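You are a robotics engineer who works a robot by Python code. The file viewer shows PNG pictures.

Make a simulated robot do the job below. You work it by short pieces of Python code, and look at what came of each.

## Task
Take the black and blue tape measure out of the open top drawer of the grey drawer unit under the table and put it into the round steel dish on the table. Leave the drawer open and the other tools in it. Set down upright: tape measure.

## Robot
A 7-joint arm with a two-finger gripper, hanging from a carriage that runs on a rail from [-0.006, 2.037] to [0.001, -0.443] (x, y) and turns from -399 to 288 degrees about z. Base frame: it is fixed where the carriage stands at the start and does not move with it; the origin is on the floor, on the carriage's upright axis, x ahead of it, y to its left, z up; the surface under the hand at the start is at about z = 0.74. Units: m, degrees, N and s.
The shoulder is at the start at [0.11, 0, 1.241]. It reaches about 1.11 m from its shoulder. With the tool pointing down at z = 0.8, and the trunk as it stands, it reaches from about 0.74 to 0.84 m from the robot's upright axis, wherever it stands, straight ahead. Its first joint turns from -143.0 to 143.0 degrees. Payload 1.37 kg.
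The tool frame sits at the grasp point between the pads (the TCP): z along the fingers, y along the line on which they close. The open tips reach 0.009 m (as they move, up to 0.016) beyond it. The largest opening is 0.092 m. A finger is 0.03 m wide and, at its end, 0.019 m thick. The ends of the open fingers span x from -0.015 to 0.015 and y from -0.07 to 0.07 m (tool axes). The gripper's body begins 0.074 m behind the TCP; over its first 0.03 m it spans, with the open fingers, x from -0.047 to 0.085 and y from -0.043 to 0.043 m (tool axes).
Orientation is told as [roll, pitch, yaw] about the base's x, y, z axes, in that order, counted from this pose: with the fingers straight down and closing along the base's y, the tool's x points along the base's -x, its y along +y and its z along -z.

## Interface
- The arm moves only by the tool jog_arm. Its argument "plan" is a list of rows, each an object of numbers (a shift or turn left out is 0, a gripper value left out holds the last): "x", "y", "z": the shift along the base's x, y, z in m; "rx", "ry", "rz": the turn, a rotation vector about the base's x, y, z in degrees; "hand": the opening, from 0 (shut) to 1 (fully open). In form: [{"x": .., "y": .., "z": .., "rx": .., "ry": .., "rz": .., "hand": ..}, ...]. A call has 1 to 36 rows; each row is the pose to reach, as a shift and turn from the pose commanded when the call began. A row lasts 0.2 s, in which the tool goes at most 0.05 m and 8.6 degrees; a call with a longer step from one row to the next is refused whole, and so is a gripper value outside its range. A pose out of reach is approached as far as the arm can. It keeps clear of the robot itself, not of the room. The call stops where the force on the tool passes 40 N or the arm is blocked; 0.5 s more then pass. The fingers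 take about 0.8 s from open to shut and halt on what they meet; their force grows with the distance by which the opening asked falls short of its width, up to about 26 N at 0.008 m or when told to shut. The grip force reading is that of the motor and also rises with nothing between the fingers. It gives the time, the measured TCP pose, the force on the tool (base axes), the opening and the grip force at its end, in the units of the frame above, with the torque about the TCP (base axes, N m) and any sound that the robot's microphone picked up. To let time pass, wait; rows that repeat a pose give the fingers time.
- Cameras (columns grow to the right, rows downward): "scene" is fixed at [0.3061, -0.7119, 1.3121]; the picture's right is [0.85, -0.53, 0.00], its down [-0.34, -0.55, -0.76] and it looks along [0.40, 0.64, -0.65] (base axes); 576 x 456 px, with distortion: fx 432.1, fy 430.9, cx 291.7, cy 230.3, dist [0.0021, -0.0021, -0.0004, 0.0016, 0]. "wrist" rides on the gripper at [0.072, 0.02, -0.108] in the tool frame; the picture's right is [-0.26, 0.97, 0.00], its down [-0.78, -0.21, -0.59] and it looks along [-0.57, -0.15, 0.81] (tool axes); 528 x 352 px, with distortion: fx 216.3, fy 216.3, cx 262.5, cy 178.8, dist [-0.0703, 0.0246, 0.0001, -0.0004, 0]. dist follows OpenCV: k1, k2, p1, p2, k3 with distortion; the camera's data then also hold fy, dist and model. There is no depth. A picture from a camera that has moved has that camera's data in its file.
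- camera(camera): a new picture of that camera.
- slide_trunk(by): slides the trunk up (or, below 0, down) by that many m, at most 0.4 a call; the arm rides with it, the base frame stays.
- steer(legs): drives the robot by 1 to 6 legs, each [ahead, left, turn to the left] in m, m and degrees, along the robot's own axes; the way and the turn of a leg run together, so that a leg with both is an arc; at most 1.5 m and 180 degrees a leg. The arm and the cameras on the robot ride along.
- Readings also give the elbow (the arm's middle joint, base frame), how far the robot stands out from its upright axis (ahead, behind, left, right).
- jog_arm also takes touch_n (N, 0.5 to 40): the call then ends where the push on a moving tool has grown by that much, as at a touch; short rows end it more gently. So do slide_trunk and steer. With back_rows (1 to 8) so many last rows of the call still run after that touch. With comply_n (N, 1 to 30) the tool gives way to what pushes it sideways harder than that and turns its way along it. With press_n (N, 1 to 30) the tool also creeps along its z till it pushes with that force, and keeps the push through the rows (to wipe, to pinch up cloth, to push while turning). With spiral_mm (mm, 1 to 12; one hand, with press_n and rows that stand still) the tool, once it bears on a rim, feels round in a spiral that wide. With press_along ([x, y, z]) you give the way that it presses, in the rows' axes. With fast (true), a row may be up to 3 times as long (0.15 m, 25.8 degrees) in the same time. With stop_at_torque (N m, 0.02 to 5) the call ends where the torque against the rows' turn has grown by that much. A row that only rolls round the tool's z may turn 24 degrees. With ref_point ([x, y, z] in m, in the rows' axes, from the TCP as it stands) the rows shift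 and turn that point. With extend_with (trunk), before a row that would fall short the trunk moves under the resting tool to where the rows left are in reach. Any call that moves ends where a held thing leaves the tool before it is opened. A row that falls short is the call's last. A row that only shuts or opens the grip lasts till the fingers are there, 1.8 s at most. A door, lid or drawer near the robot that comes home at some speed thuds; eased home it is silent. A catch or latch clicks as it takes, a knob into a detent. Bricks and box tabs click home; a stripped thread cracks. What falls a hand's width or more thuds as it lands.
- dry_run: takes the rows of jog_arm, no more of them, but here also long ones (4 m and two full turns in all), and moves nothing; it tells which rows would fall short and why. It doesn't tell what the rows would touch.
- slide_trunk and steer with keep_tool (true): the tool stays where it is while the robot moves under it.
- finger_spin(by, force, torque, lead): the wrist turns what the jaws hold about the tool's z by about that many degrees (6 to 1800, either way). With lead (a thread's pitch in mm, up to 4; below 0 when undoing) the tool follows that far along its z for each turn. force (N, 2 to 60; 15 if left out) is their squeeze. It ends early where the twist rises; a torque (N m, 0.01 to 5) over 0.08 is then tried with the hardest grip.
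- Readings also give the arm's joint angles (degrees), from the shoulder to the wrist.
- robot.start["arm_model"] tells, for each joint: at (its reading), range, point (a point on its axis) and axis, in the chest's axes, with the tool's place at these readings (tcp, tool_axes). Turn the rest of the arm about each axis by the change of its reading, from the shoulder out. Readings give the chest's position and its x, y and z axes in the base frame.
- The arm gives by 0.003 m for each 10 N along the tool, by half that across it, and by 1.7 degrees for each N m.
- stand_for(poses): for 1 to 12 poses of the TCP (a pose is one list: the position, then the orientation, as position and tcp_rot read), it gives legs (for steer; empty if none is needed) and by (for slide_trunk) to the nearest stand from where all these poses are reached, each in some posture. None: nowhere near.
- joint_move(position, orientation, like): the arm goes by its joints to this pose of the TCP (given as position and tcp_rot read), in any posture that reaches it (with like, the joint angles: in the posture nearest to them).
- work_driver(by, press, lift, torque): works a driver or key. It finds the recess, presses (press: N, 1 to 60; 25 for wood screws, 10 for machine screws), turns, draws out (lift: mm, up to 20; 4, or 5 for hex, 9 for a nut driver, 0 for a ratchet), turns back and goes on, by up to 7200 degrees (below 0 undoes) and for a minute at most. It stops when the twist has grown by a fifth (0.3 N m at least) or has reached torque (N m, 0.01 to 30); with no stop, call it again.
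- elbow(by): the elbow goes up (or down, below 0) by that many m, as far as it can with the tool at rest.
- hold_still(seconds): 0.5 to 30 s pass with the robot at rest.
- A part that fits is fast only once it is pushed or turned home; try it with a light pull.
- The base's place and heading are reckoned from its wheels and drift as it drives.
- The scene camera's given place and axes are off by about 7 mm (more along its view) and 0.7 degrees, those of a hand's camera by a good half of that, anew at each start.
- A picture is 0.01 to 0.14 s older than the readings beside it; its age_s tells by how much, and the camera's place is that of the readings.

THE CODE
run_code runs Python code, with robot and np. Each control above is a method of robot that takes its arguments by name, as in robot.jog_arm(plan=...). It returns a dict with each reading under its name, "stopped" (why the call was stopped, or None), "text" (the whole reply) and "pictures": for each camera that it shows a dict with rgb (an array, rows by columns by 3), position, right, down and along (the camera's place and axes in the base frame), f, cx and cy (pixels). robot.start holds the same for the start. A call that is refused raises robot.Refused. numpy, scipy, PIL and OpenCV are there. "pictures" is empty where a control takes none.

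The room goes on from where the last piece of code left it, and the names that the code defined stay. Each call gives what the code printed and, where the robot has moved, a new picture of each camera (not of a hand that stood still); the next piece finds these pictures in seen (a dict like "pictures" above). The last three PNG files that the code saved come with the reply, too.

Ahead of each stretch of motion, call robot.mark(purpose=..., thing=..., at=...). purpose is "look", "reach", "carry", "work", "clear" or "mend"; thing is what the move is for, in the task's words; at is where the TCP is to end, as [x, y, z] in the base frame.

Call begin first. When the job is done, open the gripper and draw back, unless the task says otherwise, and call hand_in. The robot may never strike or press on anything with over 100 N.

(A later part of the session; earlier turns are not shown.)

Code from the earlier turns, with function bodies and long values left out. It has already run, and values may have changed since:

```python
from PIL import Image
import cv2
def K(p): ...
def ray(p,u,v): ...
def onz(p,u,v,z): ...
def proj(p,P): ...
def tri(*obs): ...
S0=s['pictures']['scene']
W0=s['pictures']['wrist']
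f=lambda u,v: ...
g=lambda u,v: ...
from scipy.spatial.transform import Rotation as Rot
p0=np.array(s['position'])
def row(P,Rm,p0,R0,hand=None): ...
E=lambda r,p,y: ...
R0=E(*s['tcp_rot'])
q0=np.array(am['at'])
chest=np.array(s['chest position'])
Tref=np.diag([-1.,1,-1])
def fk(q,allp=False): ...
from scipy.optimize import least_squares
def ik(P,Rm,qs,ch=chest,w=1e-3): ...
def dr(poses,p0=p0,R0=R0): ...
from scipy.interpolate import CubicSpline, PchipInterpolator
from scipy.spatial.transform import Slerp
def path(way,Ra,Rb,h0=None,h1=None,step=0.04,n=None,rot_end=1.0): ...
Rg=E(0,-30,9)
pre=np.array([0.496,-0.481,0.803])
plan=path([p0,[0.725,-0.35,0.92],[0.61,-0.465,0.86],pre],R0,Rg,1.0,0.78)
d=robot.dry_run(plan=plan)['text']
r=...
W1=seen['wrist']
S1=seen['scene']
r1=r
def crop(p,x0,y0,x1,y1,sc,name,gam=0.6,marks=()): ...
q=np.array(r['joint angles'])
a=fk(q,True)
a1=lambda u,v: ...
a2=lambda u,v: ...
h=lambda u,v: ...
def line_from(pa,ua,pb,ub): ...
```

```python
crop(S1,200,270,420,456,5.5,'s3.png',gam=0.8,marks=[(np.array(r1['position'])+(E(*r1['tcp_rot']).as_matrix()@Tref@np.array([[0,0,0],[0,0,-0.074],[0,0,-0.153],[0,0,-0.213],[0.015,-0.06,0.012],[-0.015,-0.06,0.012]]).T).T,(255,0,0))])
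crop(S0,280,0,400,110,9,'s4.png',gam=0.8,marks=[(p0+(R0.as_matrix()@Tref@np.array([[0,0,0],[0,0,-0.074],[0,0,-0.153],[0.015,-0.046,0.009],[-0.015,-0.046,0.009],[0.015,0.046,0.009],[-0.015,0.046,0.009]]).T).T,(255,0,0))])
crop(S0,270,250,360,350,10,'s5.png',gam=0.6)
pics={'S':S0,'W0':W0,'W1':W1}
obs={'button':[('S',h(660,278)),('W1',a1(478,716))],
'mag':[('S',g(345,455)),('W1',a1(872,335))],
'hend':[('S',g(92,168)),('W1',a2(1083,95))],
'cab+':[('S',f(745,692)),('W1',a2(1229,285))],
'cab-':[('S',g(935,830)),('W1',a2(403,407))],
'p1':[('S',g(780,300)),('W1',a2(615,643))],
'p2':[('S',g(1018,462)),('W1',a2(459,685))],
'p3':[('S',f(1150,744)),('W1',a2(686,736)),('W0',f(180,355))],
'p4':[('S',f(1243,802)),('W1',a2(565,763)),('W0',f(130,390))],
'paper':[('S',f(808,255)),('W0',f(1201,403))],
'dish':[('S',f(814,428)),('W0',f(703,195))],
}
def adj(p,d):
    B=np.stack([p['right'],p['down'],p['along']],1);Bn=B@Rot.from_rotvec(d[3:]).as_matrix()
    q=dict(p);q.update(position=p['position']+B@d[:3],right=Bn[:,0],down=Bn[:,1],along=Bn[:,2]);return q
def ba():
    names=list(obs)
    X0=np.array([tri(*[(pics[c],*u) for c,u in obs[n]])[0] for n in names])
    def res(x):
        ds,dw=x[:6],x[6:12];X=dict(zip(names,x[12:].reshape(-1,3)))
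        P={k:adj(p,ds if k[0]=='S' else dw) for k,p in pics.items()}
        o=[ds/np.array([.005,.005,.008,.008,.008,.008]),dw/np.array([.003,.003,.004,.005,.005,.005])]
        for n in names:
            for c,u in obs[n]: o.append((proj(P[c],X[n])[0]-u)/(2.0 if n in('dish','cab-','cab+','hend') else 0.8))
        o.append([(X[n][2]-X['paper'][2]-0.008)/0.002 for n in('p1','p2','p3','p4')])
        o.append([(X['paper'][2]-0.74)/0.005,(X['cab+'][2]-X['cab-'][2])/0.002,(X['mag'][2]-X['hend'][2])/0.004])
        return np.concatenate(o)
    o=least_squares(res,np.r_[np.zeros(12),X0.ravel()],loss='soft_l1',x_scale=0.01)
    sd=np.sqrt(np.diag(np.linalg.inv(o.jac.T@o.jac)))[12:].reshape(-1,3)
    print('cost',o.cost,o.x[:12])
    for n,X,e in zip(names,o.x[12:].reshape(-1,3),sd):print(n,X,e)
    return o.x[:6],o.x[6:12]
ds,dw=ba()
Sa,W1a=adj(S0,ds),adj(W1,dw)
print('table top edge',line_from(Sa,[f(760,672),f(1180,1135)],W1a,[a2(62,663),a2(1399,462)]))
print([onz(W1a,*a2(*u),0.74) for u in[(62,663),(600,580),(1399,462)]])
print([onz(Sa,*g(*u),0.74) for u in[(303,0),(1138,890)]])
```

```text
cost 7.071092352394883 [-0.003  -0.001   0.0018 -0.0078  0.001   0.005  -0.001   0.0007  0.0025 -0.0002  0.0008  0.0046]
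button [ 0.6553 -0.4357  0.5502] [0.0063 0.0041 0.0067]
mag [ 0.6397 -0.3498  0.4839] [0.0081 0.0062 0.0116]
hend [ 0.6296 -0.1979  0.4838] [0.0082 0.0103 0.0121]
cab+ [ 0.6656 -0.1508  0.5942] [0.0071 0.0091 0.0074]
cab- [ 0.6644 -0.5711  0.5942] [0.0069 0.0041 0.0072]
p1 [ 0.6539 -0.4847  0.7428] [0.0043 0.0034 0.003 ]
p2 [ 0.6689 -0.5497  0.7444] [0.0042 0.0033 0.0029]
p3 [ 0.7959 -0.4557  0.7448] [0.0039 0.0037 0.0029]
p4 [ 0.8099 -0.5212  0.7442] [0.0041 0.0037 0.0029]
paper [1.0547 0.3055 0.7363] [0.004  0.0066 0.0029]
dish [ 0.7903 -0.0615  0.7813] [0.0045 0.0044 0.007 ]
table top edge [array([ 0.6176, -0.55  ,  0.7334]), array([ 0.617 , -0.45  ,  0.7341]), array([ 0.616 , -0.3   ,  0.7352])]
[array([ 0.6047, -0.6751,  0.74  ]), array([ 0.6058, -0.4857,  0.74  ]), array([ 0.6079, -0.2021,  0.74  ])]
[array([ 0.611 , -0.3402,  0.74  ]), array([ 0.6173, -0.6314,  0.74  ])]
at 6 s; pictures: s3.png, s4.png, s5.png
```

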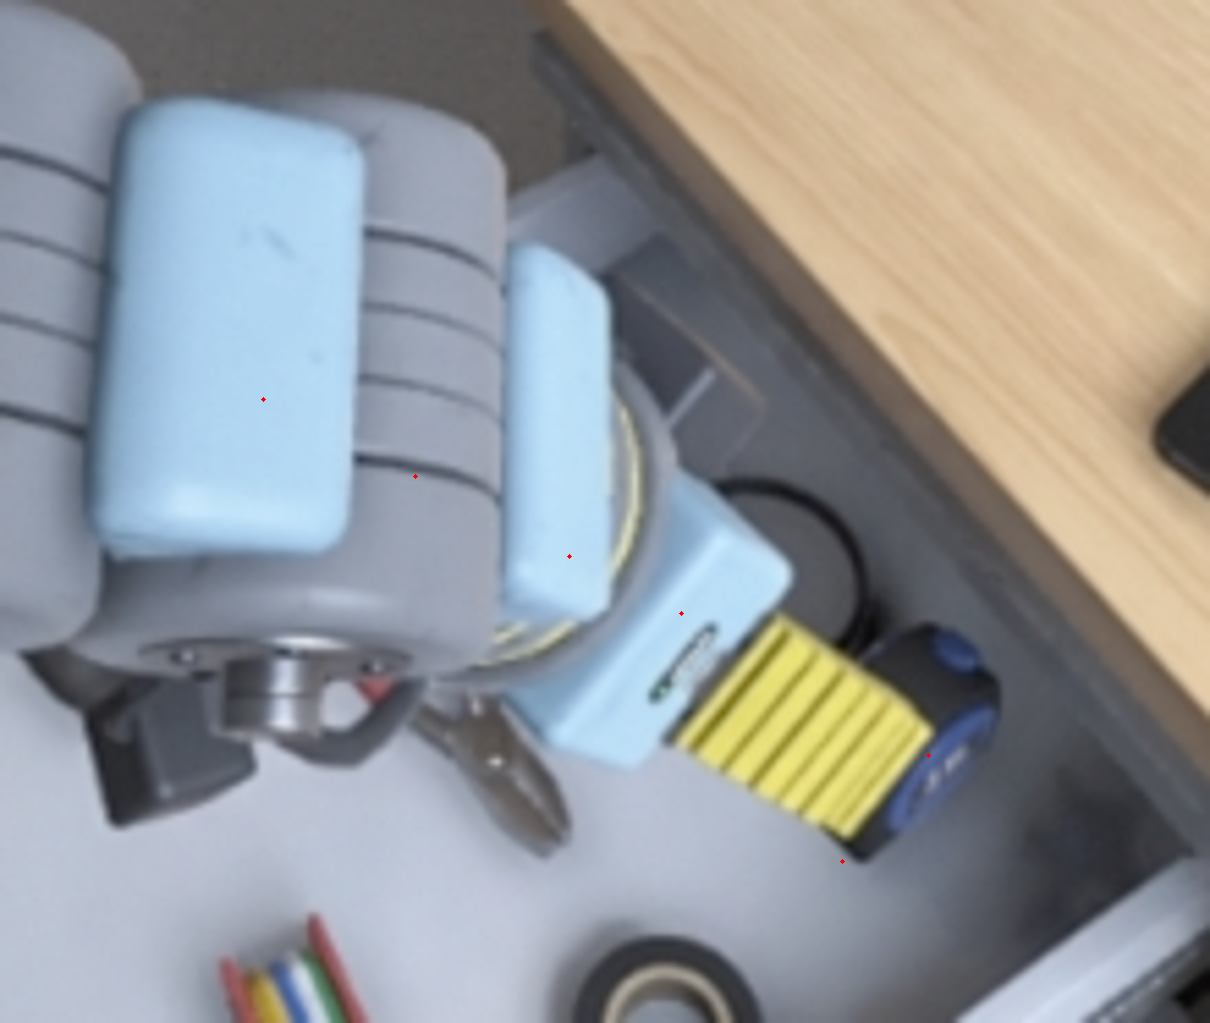

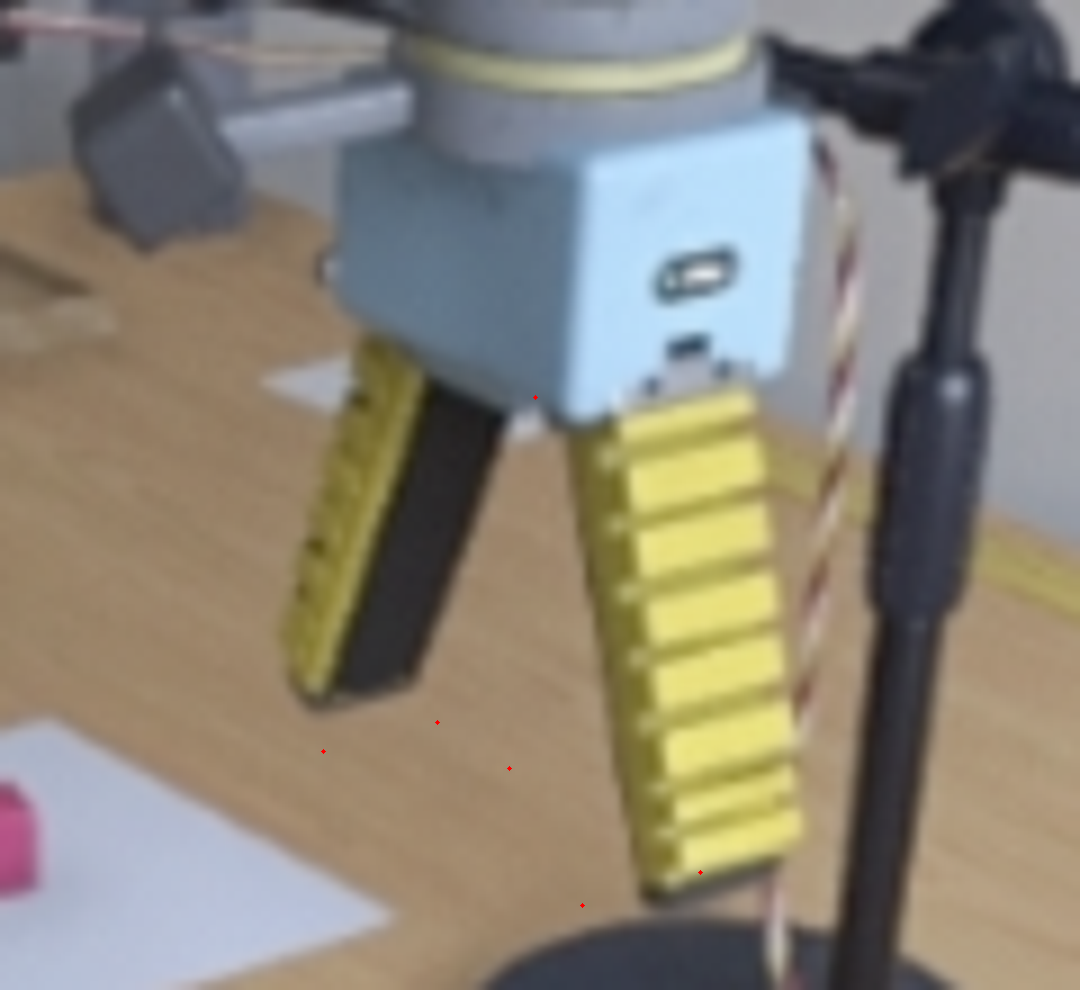

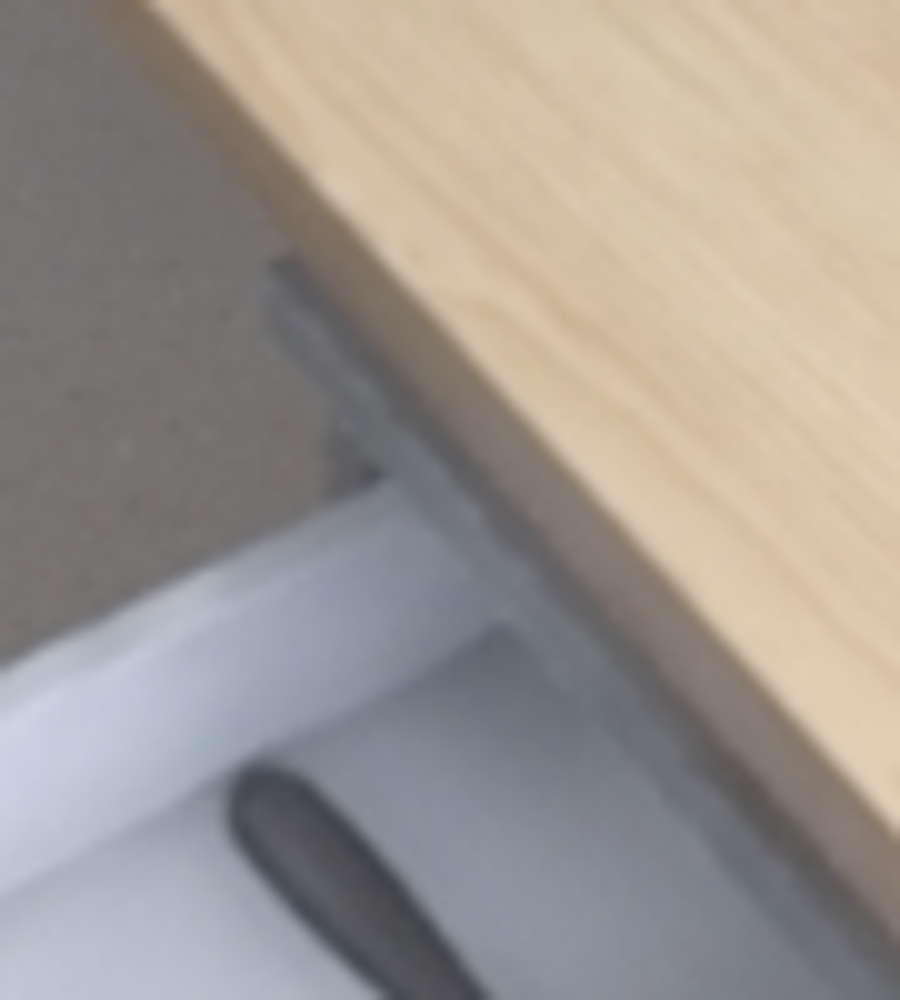

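```python
pc=np.array(r1['position']);Rc=Rg
Rg2=E(0,-37,9)
ax=Rg2.as_matrix()@[0,0,-1]
G=np.array([0.63,-0.44,0.517]);pre2=G-0.1*ax
print(pre2)
for z in (0.50,0.52,0.54):
    A=[onz(W1a,*a1(*u),z)[:2] for u in[(285,245),(457,190),(395,730),(560,685)]]
    B=[onz(Sa,*h(*u),z)[:2] for u in[(400,858),(228,680),(778,355),(585,198)]]
    print(z,A,B)
print(dr([(pre2,Rg2),(G,Rg2)],pc,Rc))
print(dr([(pre2,Rg2),(G,Rg2),(pre2,Rg2),([0.53,-0.45,0.72],Rg2),([0.56,-0.44,0.83],Rg2),([0.68,-0.3,0.88],Rg2),([0.79,-0.06,0.87],Rg2),([0.79,-0.06,0.78],Rg2)],pc,Rc))
```

```text
[ 0.5706 -0.4494  0.5969]
0.5 [array([ 0.5973, -0.4586]), array([ 0.5926, -0.4298]), array([ 0.6999, -0.4454]), array([ 0.6949, -0.411 ])] [array([ 0.6001, -0.4604]), array([ 0.5959, -0.4309]), array([ 0.6845, -0.4345]), array([ 0.6775, -0.4034])]
0.52 [array([ 0.5854, -0.46  ]), array([ 0.581 , -0.4327]), array([ 0.6823, -0.4475]), array([ 0.6775, -0.415 ])] [array([ 0.5928, -0.4666]), array([ 0.5887, -0.4377]), array([ 0.6752, -0.4413]), array([ 0.6683, -0.4109])]
0.54 [array([ 0.5734, -0.4613]), array([ 0.5693, -0.4357]), array([ 0.6647, -0.4496]), array([ 0.6602, -0.419 ])] [array([ 0.5856, -0.4727]), array([ 0.5815, -0.4446]), array([ 0.6658, -0.448 ]), array([ 0.6591, -0.4184])]
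every row is in reach
every row is in reach
at 6 s; pictures: scene, wrist
```

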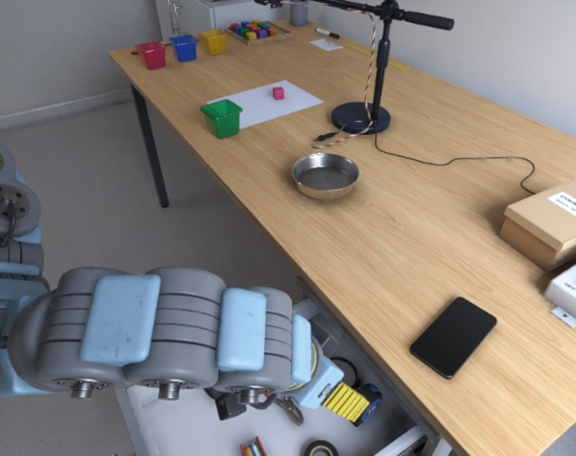

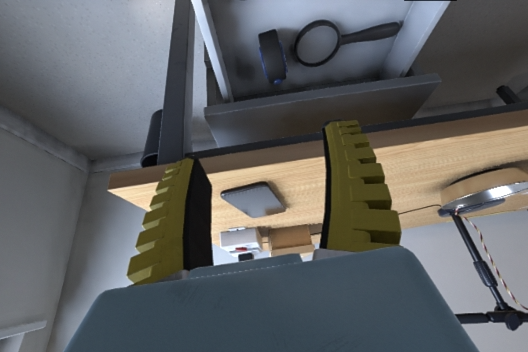

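```python
plan=path([pc,[0.518,-0.462,0.69],pre2],Rc,Rg2,step=0.032)
d=robot.dry_run(plan=plan)['text'];print(len(plan),d)
if d.startswith('every'):
    robot.mark(purpose='reach',thing='black and blue tape measure',at=pre2.tolist())
    r2=robot.jog_arm(plan=plan);print(r2['text'])
```

```text
11 every row is in reach
time: 8.5
position: [0.5707, -0.4489, 0.598]
tcp_rot: [0.0, -36.9, 9.3]
force: [0.7, -0.8, -0.4]
wrist_torque: [-0.02, 0.01, -0.04]
gripper_width: 0.0723
grip_force: 1.3
joint angles: [30.8, 10.9, 20.8, 14.2, 66.7, -26.2, -63.0]
elbow: [0.2605, -0.3073, 0.8166]
joints allow a turn about the tool's z of: [300.0, -110.0]
trunk travel left (down, up): [-0.073, 0.508]
robot x, y, heading: [-0.0006, -0.002, 0.0]
stands out: [0.599, 0.14, 0.106, 0.536]
chest position: [-0.0009, -0.0006, 1.1571]
chest axes: [[1.0, 0.0, 0.0002], [0.0, 1.0, -0.0001], [-0.0002, 0.0001, 1.0]]
at 8 s; pictures: scene, wrist
```

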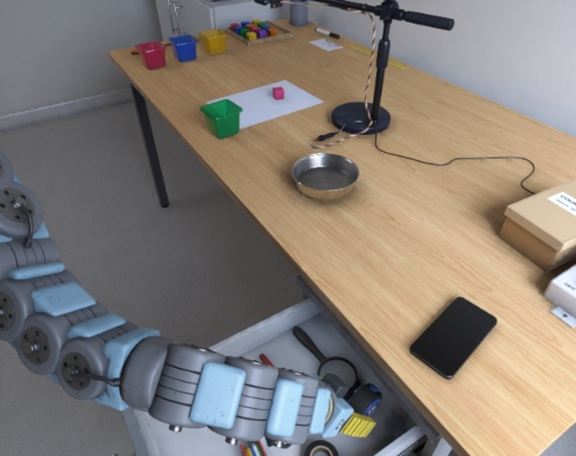

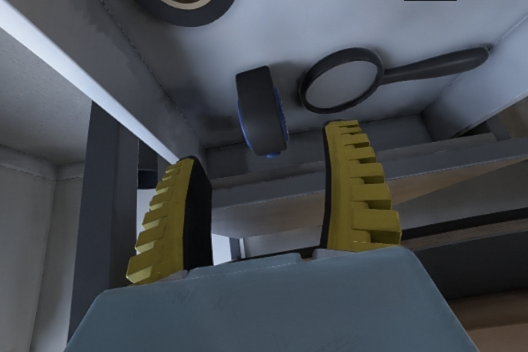

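```python
W2=seen['wrist'];S2=seen['scene']
print({k:v for k,v in W2.items() if k!='rgb'})
crop(W2,220,40,400,170,7,'w3.png',gam=0.5)
crop(W2,0,0,528,352,2.7,'w4.png',gam=0.55)
```

```text
{'position': array([ 0.4478, -0.4493,  0.6426]), 'right': array([0.0525, 0.9863, 0.1569]), 'down': array([ 0.3009, -0.1654,  0.9392]), 'along': array([ 0.9522, -0.002 , -0.3054]), 'f': 216.3, 'cx': 262.5, 'cy': 178.8, 'fy': 216.3, 'dist': array([-0.0703,  0.0246,  0.0001, -0.0004,  0.    ]), 'model': 'radial', 'age_s': 0.022}
at 8 s; pictures: w3.png, w4.png
```

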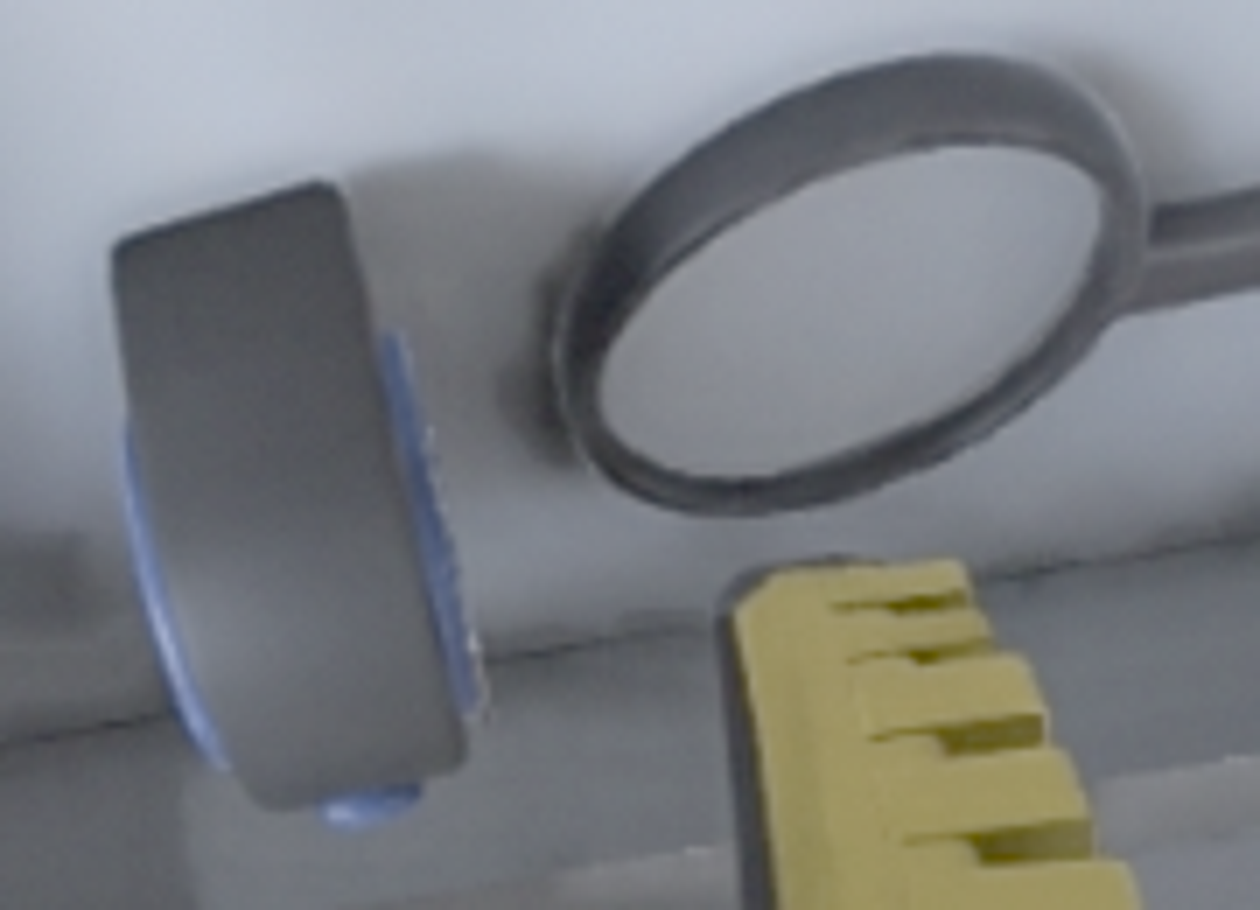

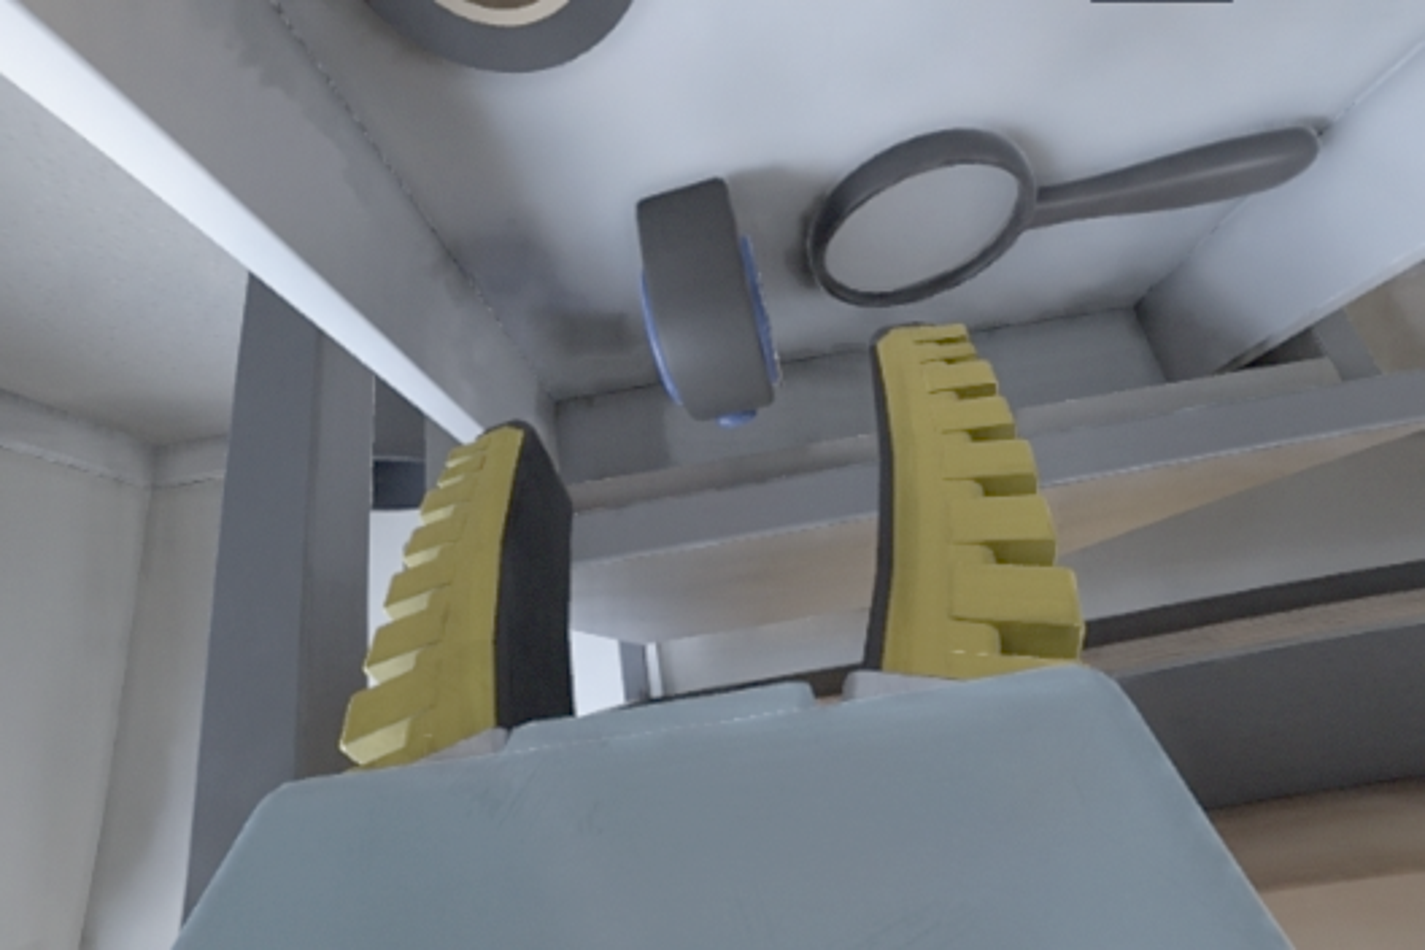

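```python
a3=lambda u,v:((u+.5)/7-.5+220,(v+.5)/7-.5+40)
a4=lambda u,v:((u+.5)/2.7-.5,(v+.5)/2.7-.5)
pics['W2']=W2
obs['button'].append(('W2',a3(370,797)))
obs['mag'].append(('W2',a3(853,312)))
obs['hend'].append(('W2',a4(1314,146)))
ds,dw=ba()
Sa,W0a,W1a,W2a=adj(S0,ds),adj(W0,dw),adj(W1,dw),adj(W2,dw)
# silhouette corners: (cam, pixel, side)
cs=[(W1a,a1(285,245),-1),(W1a,a1(457,190),1),(W1a,a1(395,738),-1),(W1a,a1(560,688),1),
(W2a,a3(110,243),-1),(W2a,a3(335,178),1),(W2a,a3(258,812),-1),(W2a,a3(467,770),1),
(Sa,h(400,858),-1),(Sa,h(228,680),1),(Sa,h(778,355),-1),(Sa,h(585,198),1)]
def resc(x):
    c=x[:3];th,R_,hw=x[3:];n=np.array([-np.sin(th),np.cos(th),0]);out=[]
    for p,u,sg in cs:
        o,d=ray(p,*u);dp=d-n*(n@d);t=(c-o)@dp/(dp@dp);X=o+t*d-c
        w=0.5 if p is Sa else 1
        out+=[w*(X@n-sg*hw),w*(np.linalg.norm(X-n*(X@n))-R_)]
    return np.array(out)
o=least_squares(resc,[0.63,-0.44,0.517,0.15,0.035,0.015]);print(o.x,np.degrees(o.x[3]),o.fun)
C=o.x[:3];th,Rt,hw=o.x[3:]
n=np.array([-np.sin(th),np.cos(th),0]);e1=np.array([np.cos(th),np.sin(th),0]);ez=np.array([0,0,1.])
an=np.linspace(0,2*np.pi,60)[:,None]
mk=[(C+sg*hw*n+Rt*(np.cos(an)*e1+np.sin(an)*ez),(255,0,0)) for sg in(-1,1)]+[(C+sg*(hw+0.003)*n+0.75*Rt*(np.cos(an)*e1+np.sin(an)*ez),(0,255,0)) for sg in(-1,1)]
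crop(W2a,220,40,400,170,7,'w3.png',gam=0.5,marks=mk);crop(Sa,330,370,400,440,14,'s2.png',marks=mk);crop(W1a,230,10,350,100,9,'w1.png',marks=mk)
print('cab top edge',line_from(W1a,[a2(403,407),a2(1229,285)],W2a,[a4(575,563),a4(1424,421)]))
print('cab low edge',line_from(W1a,[a2(403,376),a2(1213,257)],W2a,[a4(578,513),a4(1424,367)]))
```

```text
cost 8.064881334191107 [-0.0029 -0.0017  0.0006 -0.0088  0.0003  0.0077 -0.0014  0.0001  0.0029 -0.001  -0.0002  0.0055]
button [ 0.6533 -0.4367  0.5519] [0.004  0.0033 0.0027]
mag [ 0.6315 -0.3555  0.4981] [0.0043 0.0039 0.0035]
hend [ 0.6216 -0.208   0.4974] [0.0046 0.0063 0.0042]
cab+ [ 0.6648 -0.1526  0.595 ] [0.0069 0.0088 0.0073]
cab- [ 0.6626 -0.5714  0.595 ] [0.0065 0.0041 0.0072]
p1 [ 0.6528 -0.4852  0.7427] [0.0039 0.0034 0.0029]
p2 [ 0.6679 -0.5501  0.7441] [0.0039 0.0033 0.0028]
p3 [ 0.7952 -0.4561  0.7444] [0.0038 0.0037 0.0028]
p4 [ 0.8092 -0.5218  0.7438] [0.004  0.0037 0.0028]
paper [1.0547 0.3042 0.736 ] [0.0039 0.006  0.0027]
dish [ 0.79   -0.062   0.7814] [0.0043 0.0044 0.007 ]
[ 0.6296 -0.44    0.5184  0.1542  0.0394  0.015 ] 8.836436546080737 [ 0.0011 -0.      0.0004  0.0001 -0.0006  0.0009  0.      0.0003 -0.      0.0004 -0.0001  0.0002 -0.0008 -0.0008 -0.0007  0.0003 -0.0008 -0.0005 -0.0009 -0.0006  0.0012
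 -0.0002  0.0016 -0.0011]
cab top edge [array([ 0.6652, -0.55  ,  0.5944]), array([ 0.664 , -0.45  ,  0.5955]), array([ 0.6624, -0.3   ,  0.5972])]
cab low edge [array([ 0.6629, -0.55  ,  0.5762]), array([ 0.663 , -0.45  ,  0.5763]), array([ 0.663 , -0.3   ,  0.5765])]
at 8 s; pictures: w3.png, s2.png, w1.png
```

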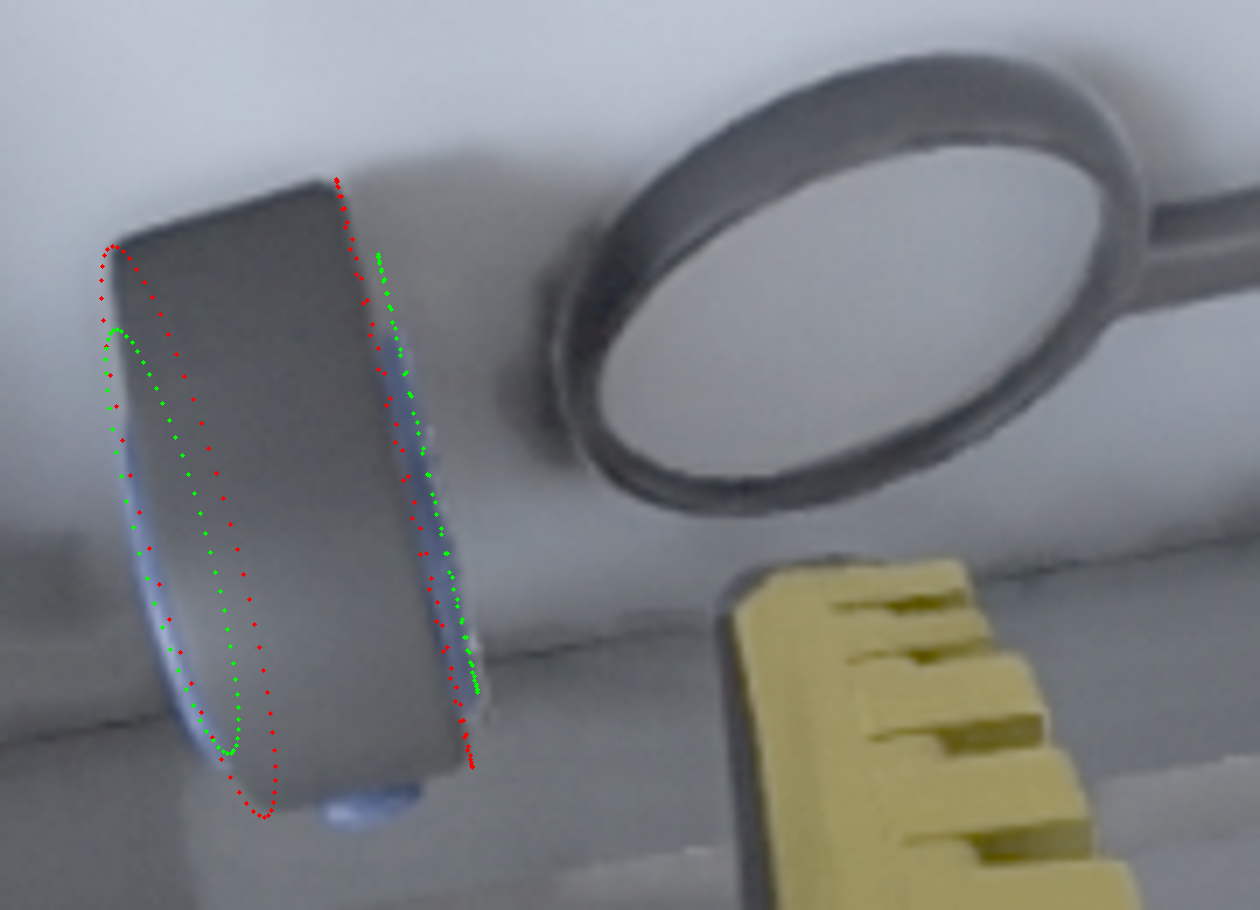

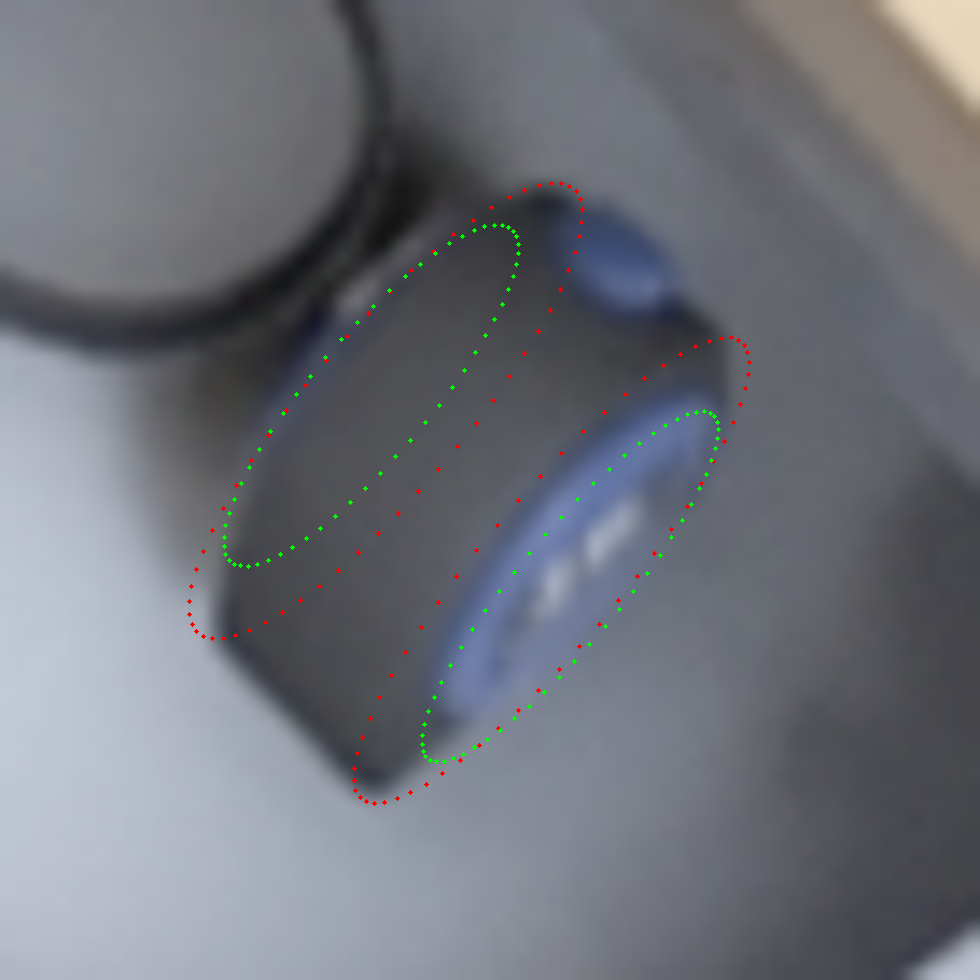

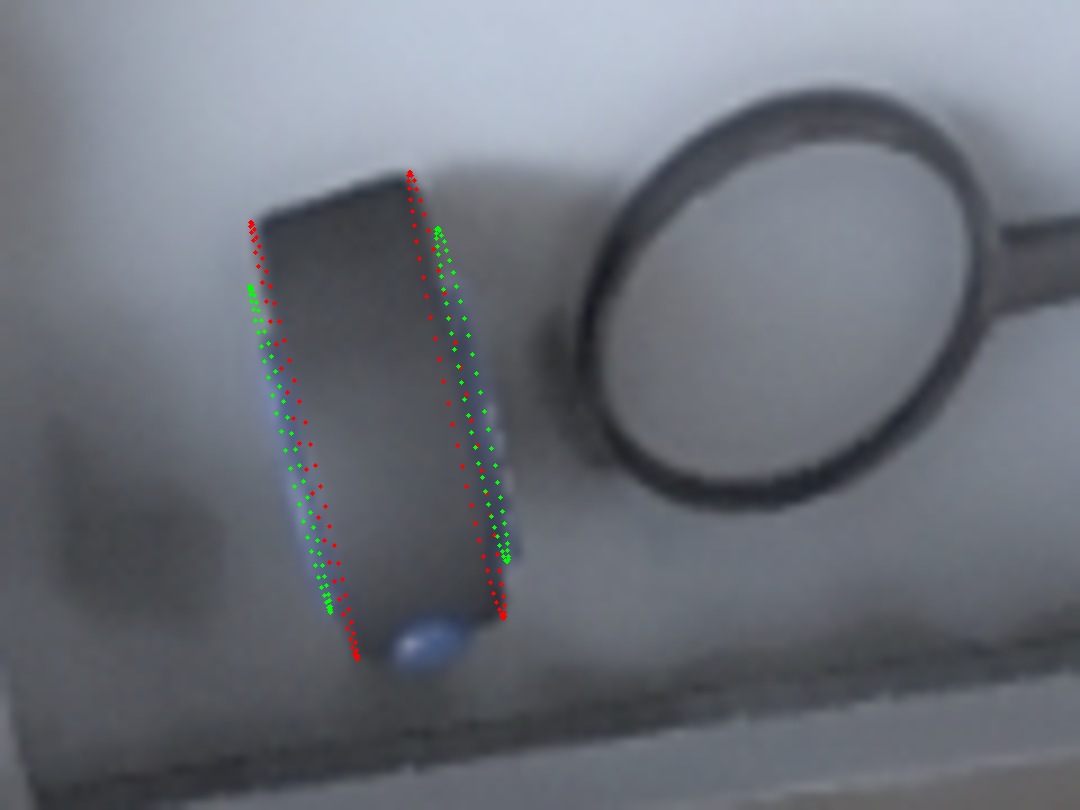

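```python
G=np.array([0.629,-0.4405,0.528])
plan=path([pre2,G],Rg2,Rg2,0.78,0.63,n=8)
d=robot.dry_run(plan=plan)['text'];print(len(plan),d)
if d.startswith('every'):
    robot.mark(purpose='reach',thing='black and blue tape measure',at=G.tolist())
    r3=robot.jog_arm(plan=plan);print(r3['text'])
    W3=robot.camera(camera='wrist')['pictures']['wrist']
    crop(W3,100,40,440,300,4,'w4.png',gam=0.55)
```

```text
8 every row is in reach
time: 10.4
position: [0.6307, -0.441, 0.527]
tcp_rot: [0.2, -37.2, 9.0]
force: [0.5, 0.2, 0.0]
wrist_torque: [0.03, 0.0, 0.01]
gripper_width: 0.0594
grip_force: 2.1
joint angles: [29.7, 15.9, 14.3, 5.6, 57.6, -21.1, -80.2]
elbow: [0.3481, -0.3008, 0.8136]
joints allow a turn about the tool's z of: [280.0, -90.0]
trunk travel left (down, up): [-0.073, 0.508]
robot x, y, heading: [-0.0006, -0.002, 0.0]
stands out: [0.659, 0.14, 0.105, 0.522]
chest position: [-0.0009, -0.0005, 1.1571]
chest axes: [[1.0, 0.0, 0.0002], [0.0, 1.0, 0.0], [-0.0002, 0.0, 1.0]]
at 10 s; pictures: scene, wrist, w4.png
```

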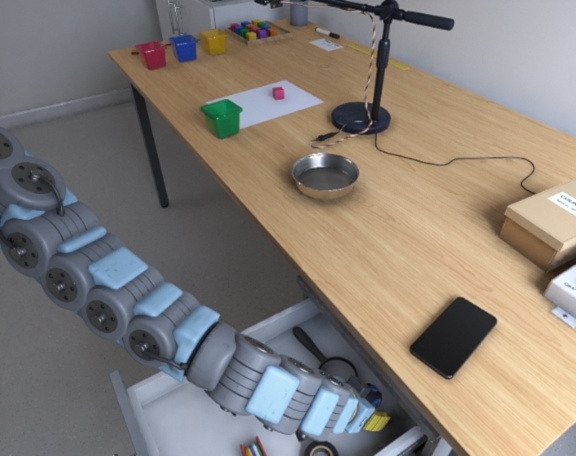

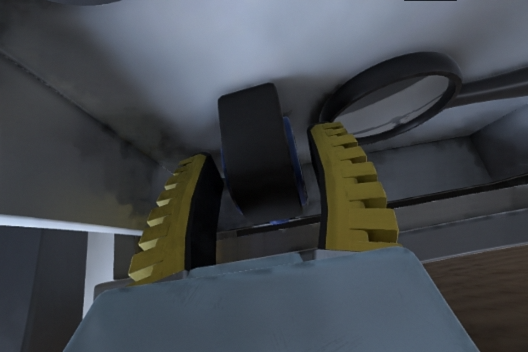

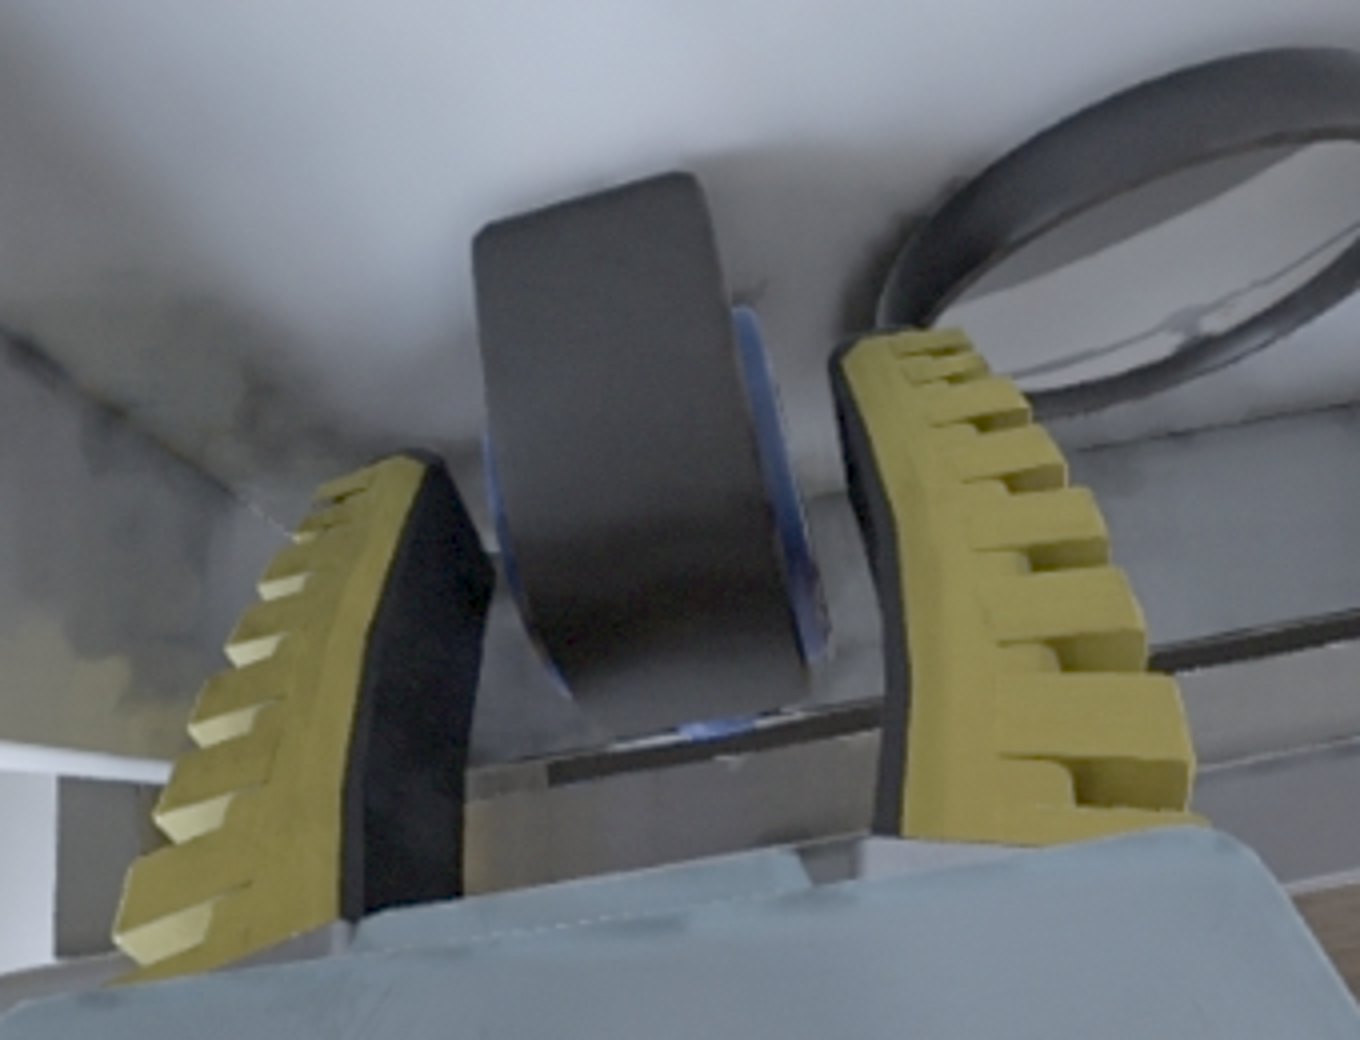

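```python
robot.mark(purpose='reach',thing='black and blue tape measure',at=G.tolist())
r4=robot.jog_arm(plan=[{'hand':0}]);print(r4['text'])
W4=robot.camera(camera='wrist')['pictures']['wrist']
crop(W4,100,40,440,300,4,'w4.png',gam=0.55)
# dish rim fit
def rimfit():
    pw=[f(*u) for u in[(568,190),(840,185),(712,44),(696,330),(607,88),(803,85),(607,288),(797,287)]]
    ps=[f(*u) for u in[(729,430),(898,432),(812,382),(815,480)]]
    def rr(x): return [np.linalg.norm(onz(p,*u,x[2])[:2]-x[:2])-x[3] for p,us in((W0a,pw),(Sa,ps)) for u in us]
    o=least_squares(rr,[0.79,-0.06,0.78,0.073]);print(o.x,o.fun);return o.x
D=rimfit();print(onz(W0a,*f(699,196),0.74))
```

```text
time: 11.6
position: [0.6304, -0.4409, 0.5275]
tcp_rot: [-0.1, -37.0, 9.2]
force: [-0.1, 1.5, 3.2]
mean force: [-0.46, 0.13, 1.39]
wrist_torque: [0.0, 0.02, 0.02]
gripper_width: 0.023
grip_force: 28.8
joint angles: [29.2, 15.8, 14.5, 5.8, 57.5, -21.2, -79.5]
elbow: [0.3458, -0.3022, 0.8134]
joints allow a turn about the tool's z of: [280.0, -90.0]
trunk travel left (down, up): [-0.073, 0.508]
robot x, y, heading: [-0.0006, -0.002, 0.0]
stands out: [0.657, 0.14, 0.105, 0.522]
chest position: [-0.001, -0.0005, 1.1572]
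chest axes: [[1.0, 0.0, 0.0001], [0.0, 1.0, 0.0], [-0.0001, 0.0, 1.0]]
[ 0.7947 -0.0621  0.7803  0.0753] [-0.0002 -0.0003 -0.0007 -0.0009  0.0006 -0.0006 -0.0021 -0.0007 -0.0015  0.0004  0.0032  0.0029]
[ 0.7974 -0.0627  0.74  ]
at 12 s; pictures: scene, wrist, w4.png
```

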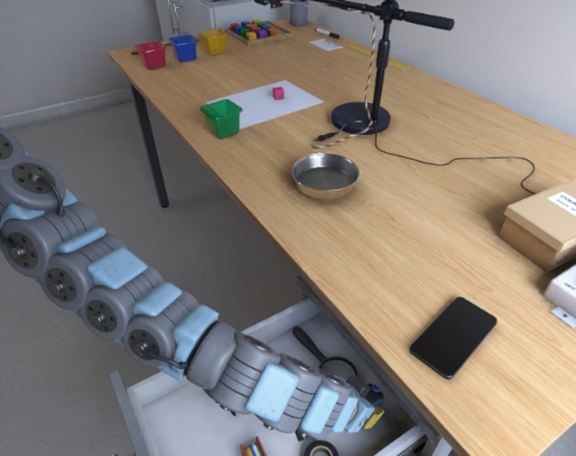

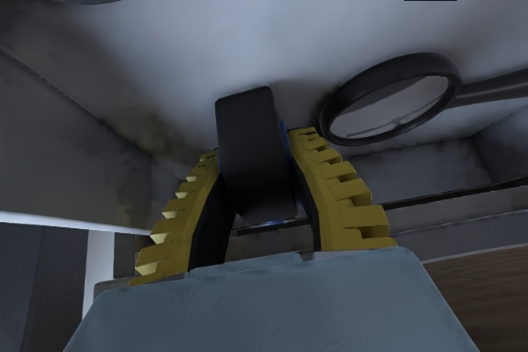

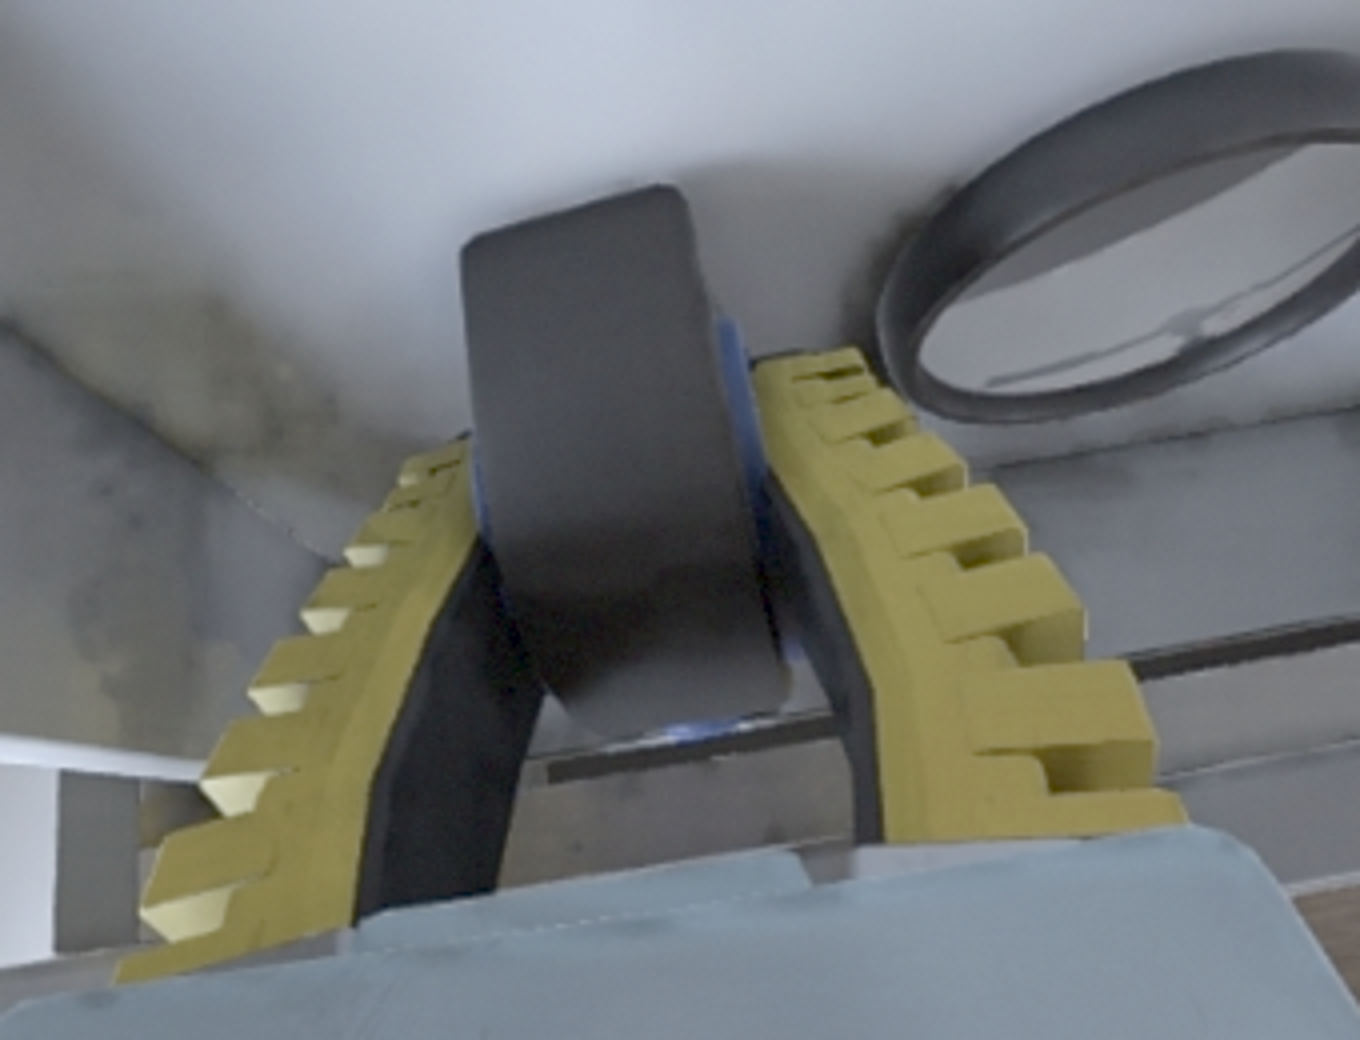

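```python
H=np.array([0.793,-0.063,0.84])
way=[G,[0.59,-0.447,0.585],[0.535,-0.452,0.70],[0.54,-0.445,0.79],[0.60,-0.395,0.85],[0.70,-0.25,0.87],[0.775,-0.10,0.86],H]
plan=path(way,Rg2,Rg2,n=32)
d=robot.dry_run(plan=plan)['text'];print(len(plan),d)
if d.startswith('every'):
    robot.mark(purpose='carry',thing='black and blue tape measure',at=[0.793,-0.063,0.78])
    r5=robot.jog_arm(plan=plan);print(r5['text'])
    W5=robot.camera(camera='wrist')['pictures']['wrist'];S5=robot.camera(camera='scene')['pictures']['scene']
    crop(W5,100,40,440,300,4,'w4.png',gam=0.7)
    crop(S5,260,90,400,220,8,'s2.png',gam=0.7)
```

```text
32 every row is in reach
time: 16.4
position: [0.717, -0.2164, 0.8687]
tcp_rot: [-0.3, -36.7, 9.3]
force: [0.1, 0.1, -0.2]
wrist_torque: [-0.05, 0.06, -0.03]
gripper_width: 0.0002
grip_force: 15.9
joint angles: [14.1, 13.8, 26.8, 25.9, 69.1, -33.9, -4.6]
elbow: [0.3741, -0.2529, 0.9469]
joints allow a turn about the tool's z of: [180.0, -160.0]
trunk travel left (down, up): [-0.074, 0.507]
robot x, y, heading: [-0.0006, -0.002, 0.0]
stands out: [0.739, 0.14, 0.101, 0.327]
chest position: [-0.0005, 0.0003, 1.158]
chest axes: [[1.0, 0.0, 0.0003], [0.0, 1.0, 0.0007], [-0.0003, -0.0007, 1.0]]
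heard: thud
stopped in row 23: the held thing left the tool; the commanded pose is now the measured one
at 16 s; pictures: scene, wrist, w4.png, s2.png
```

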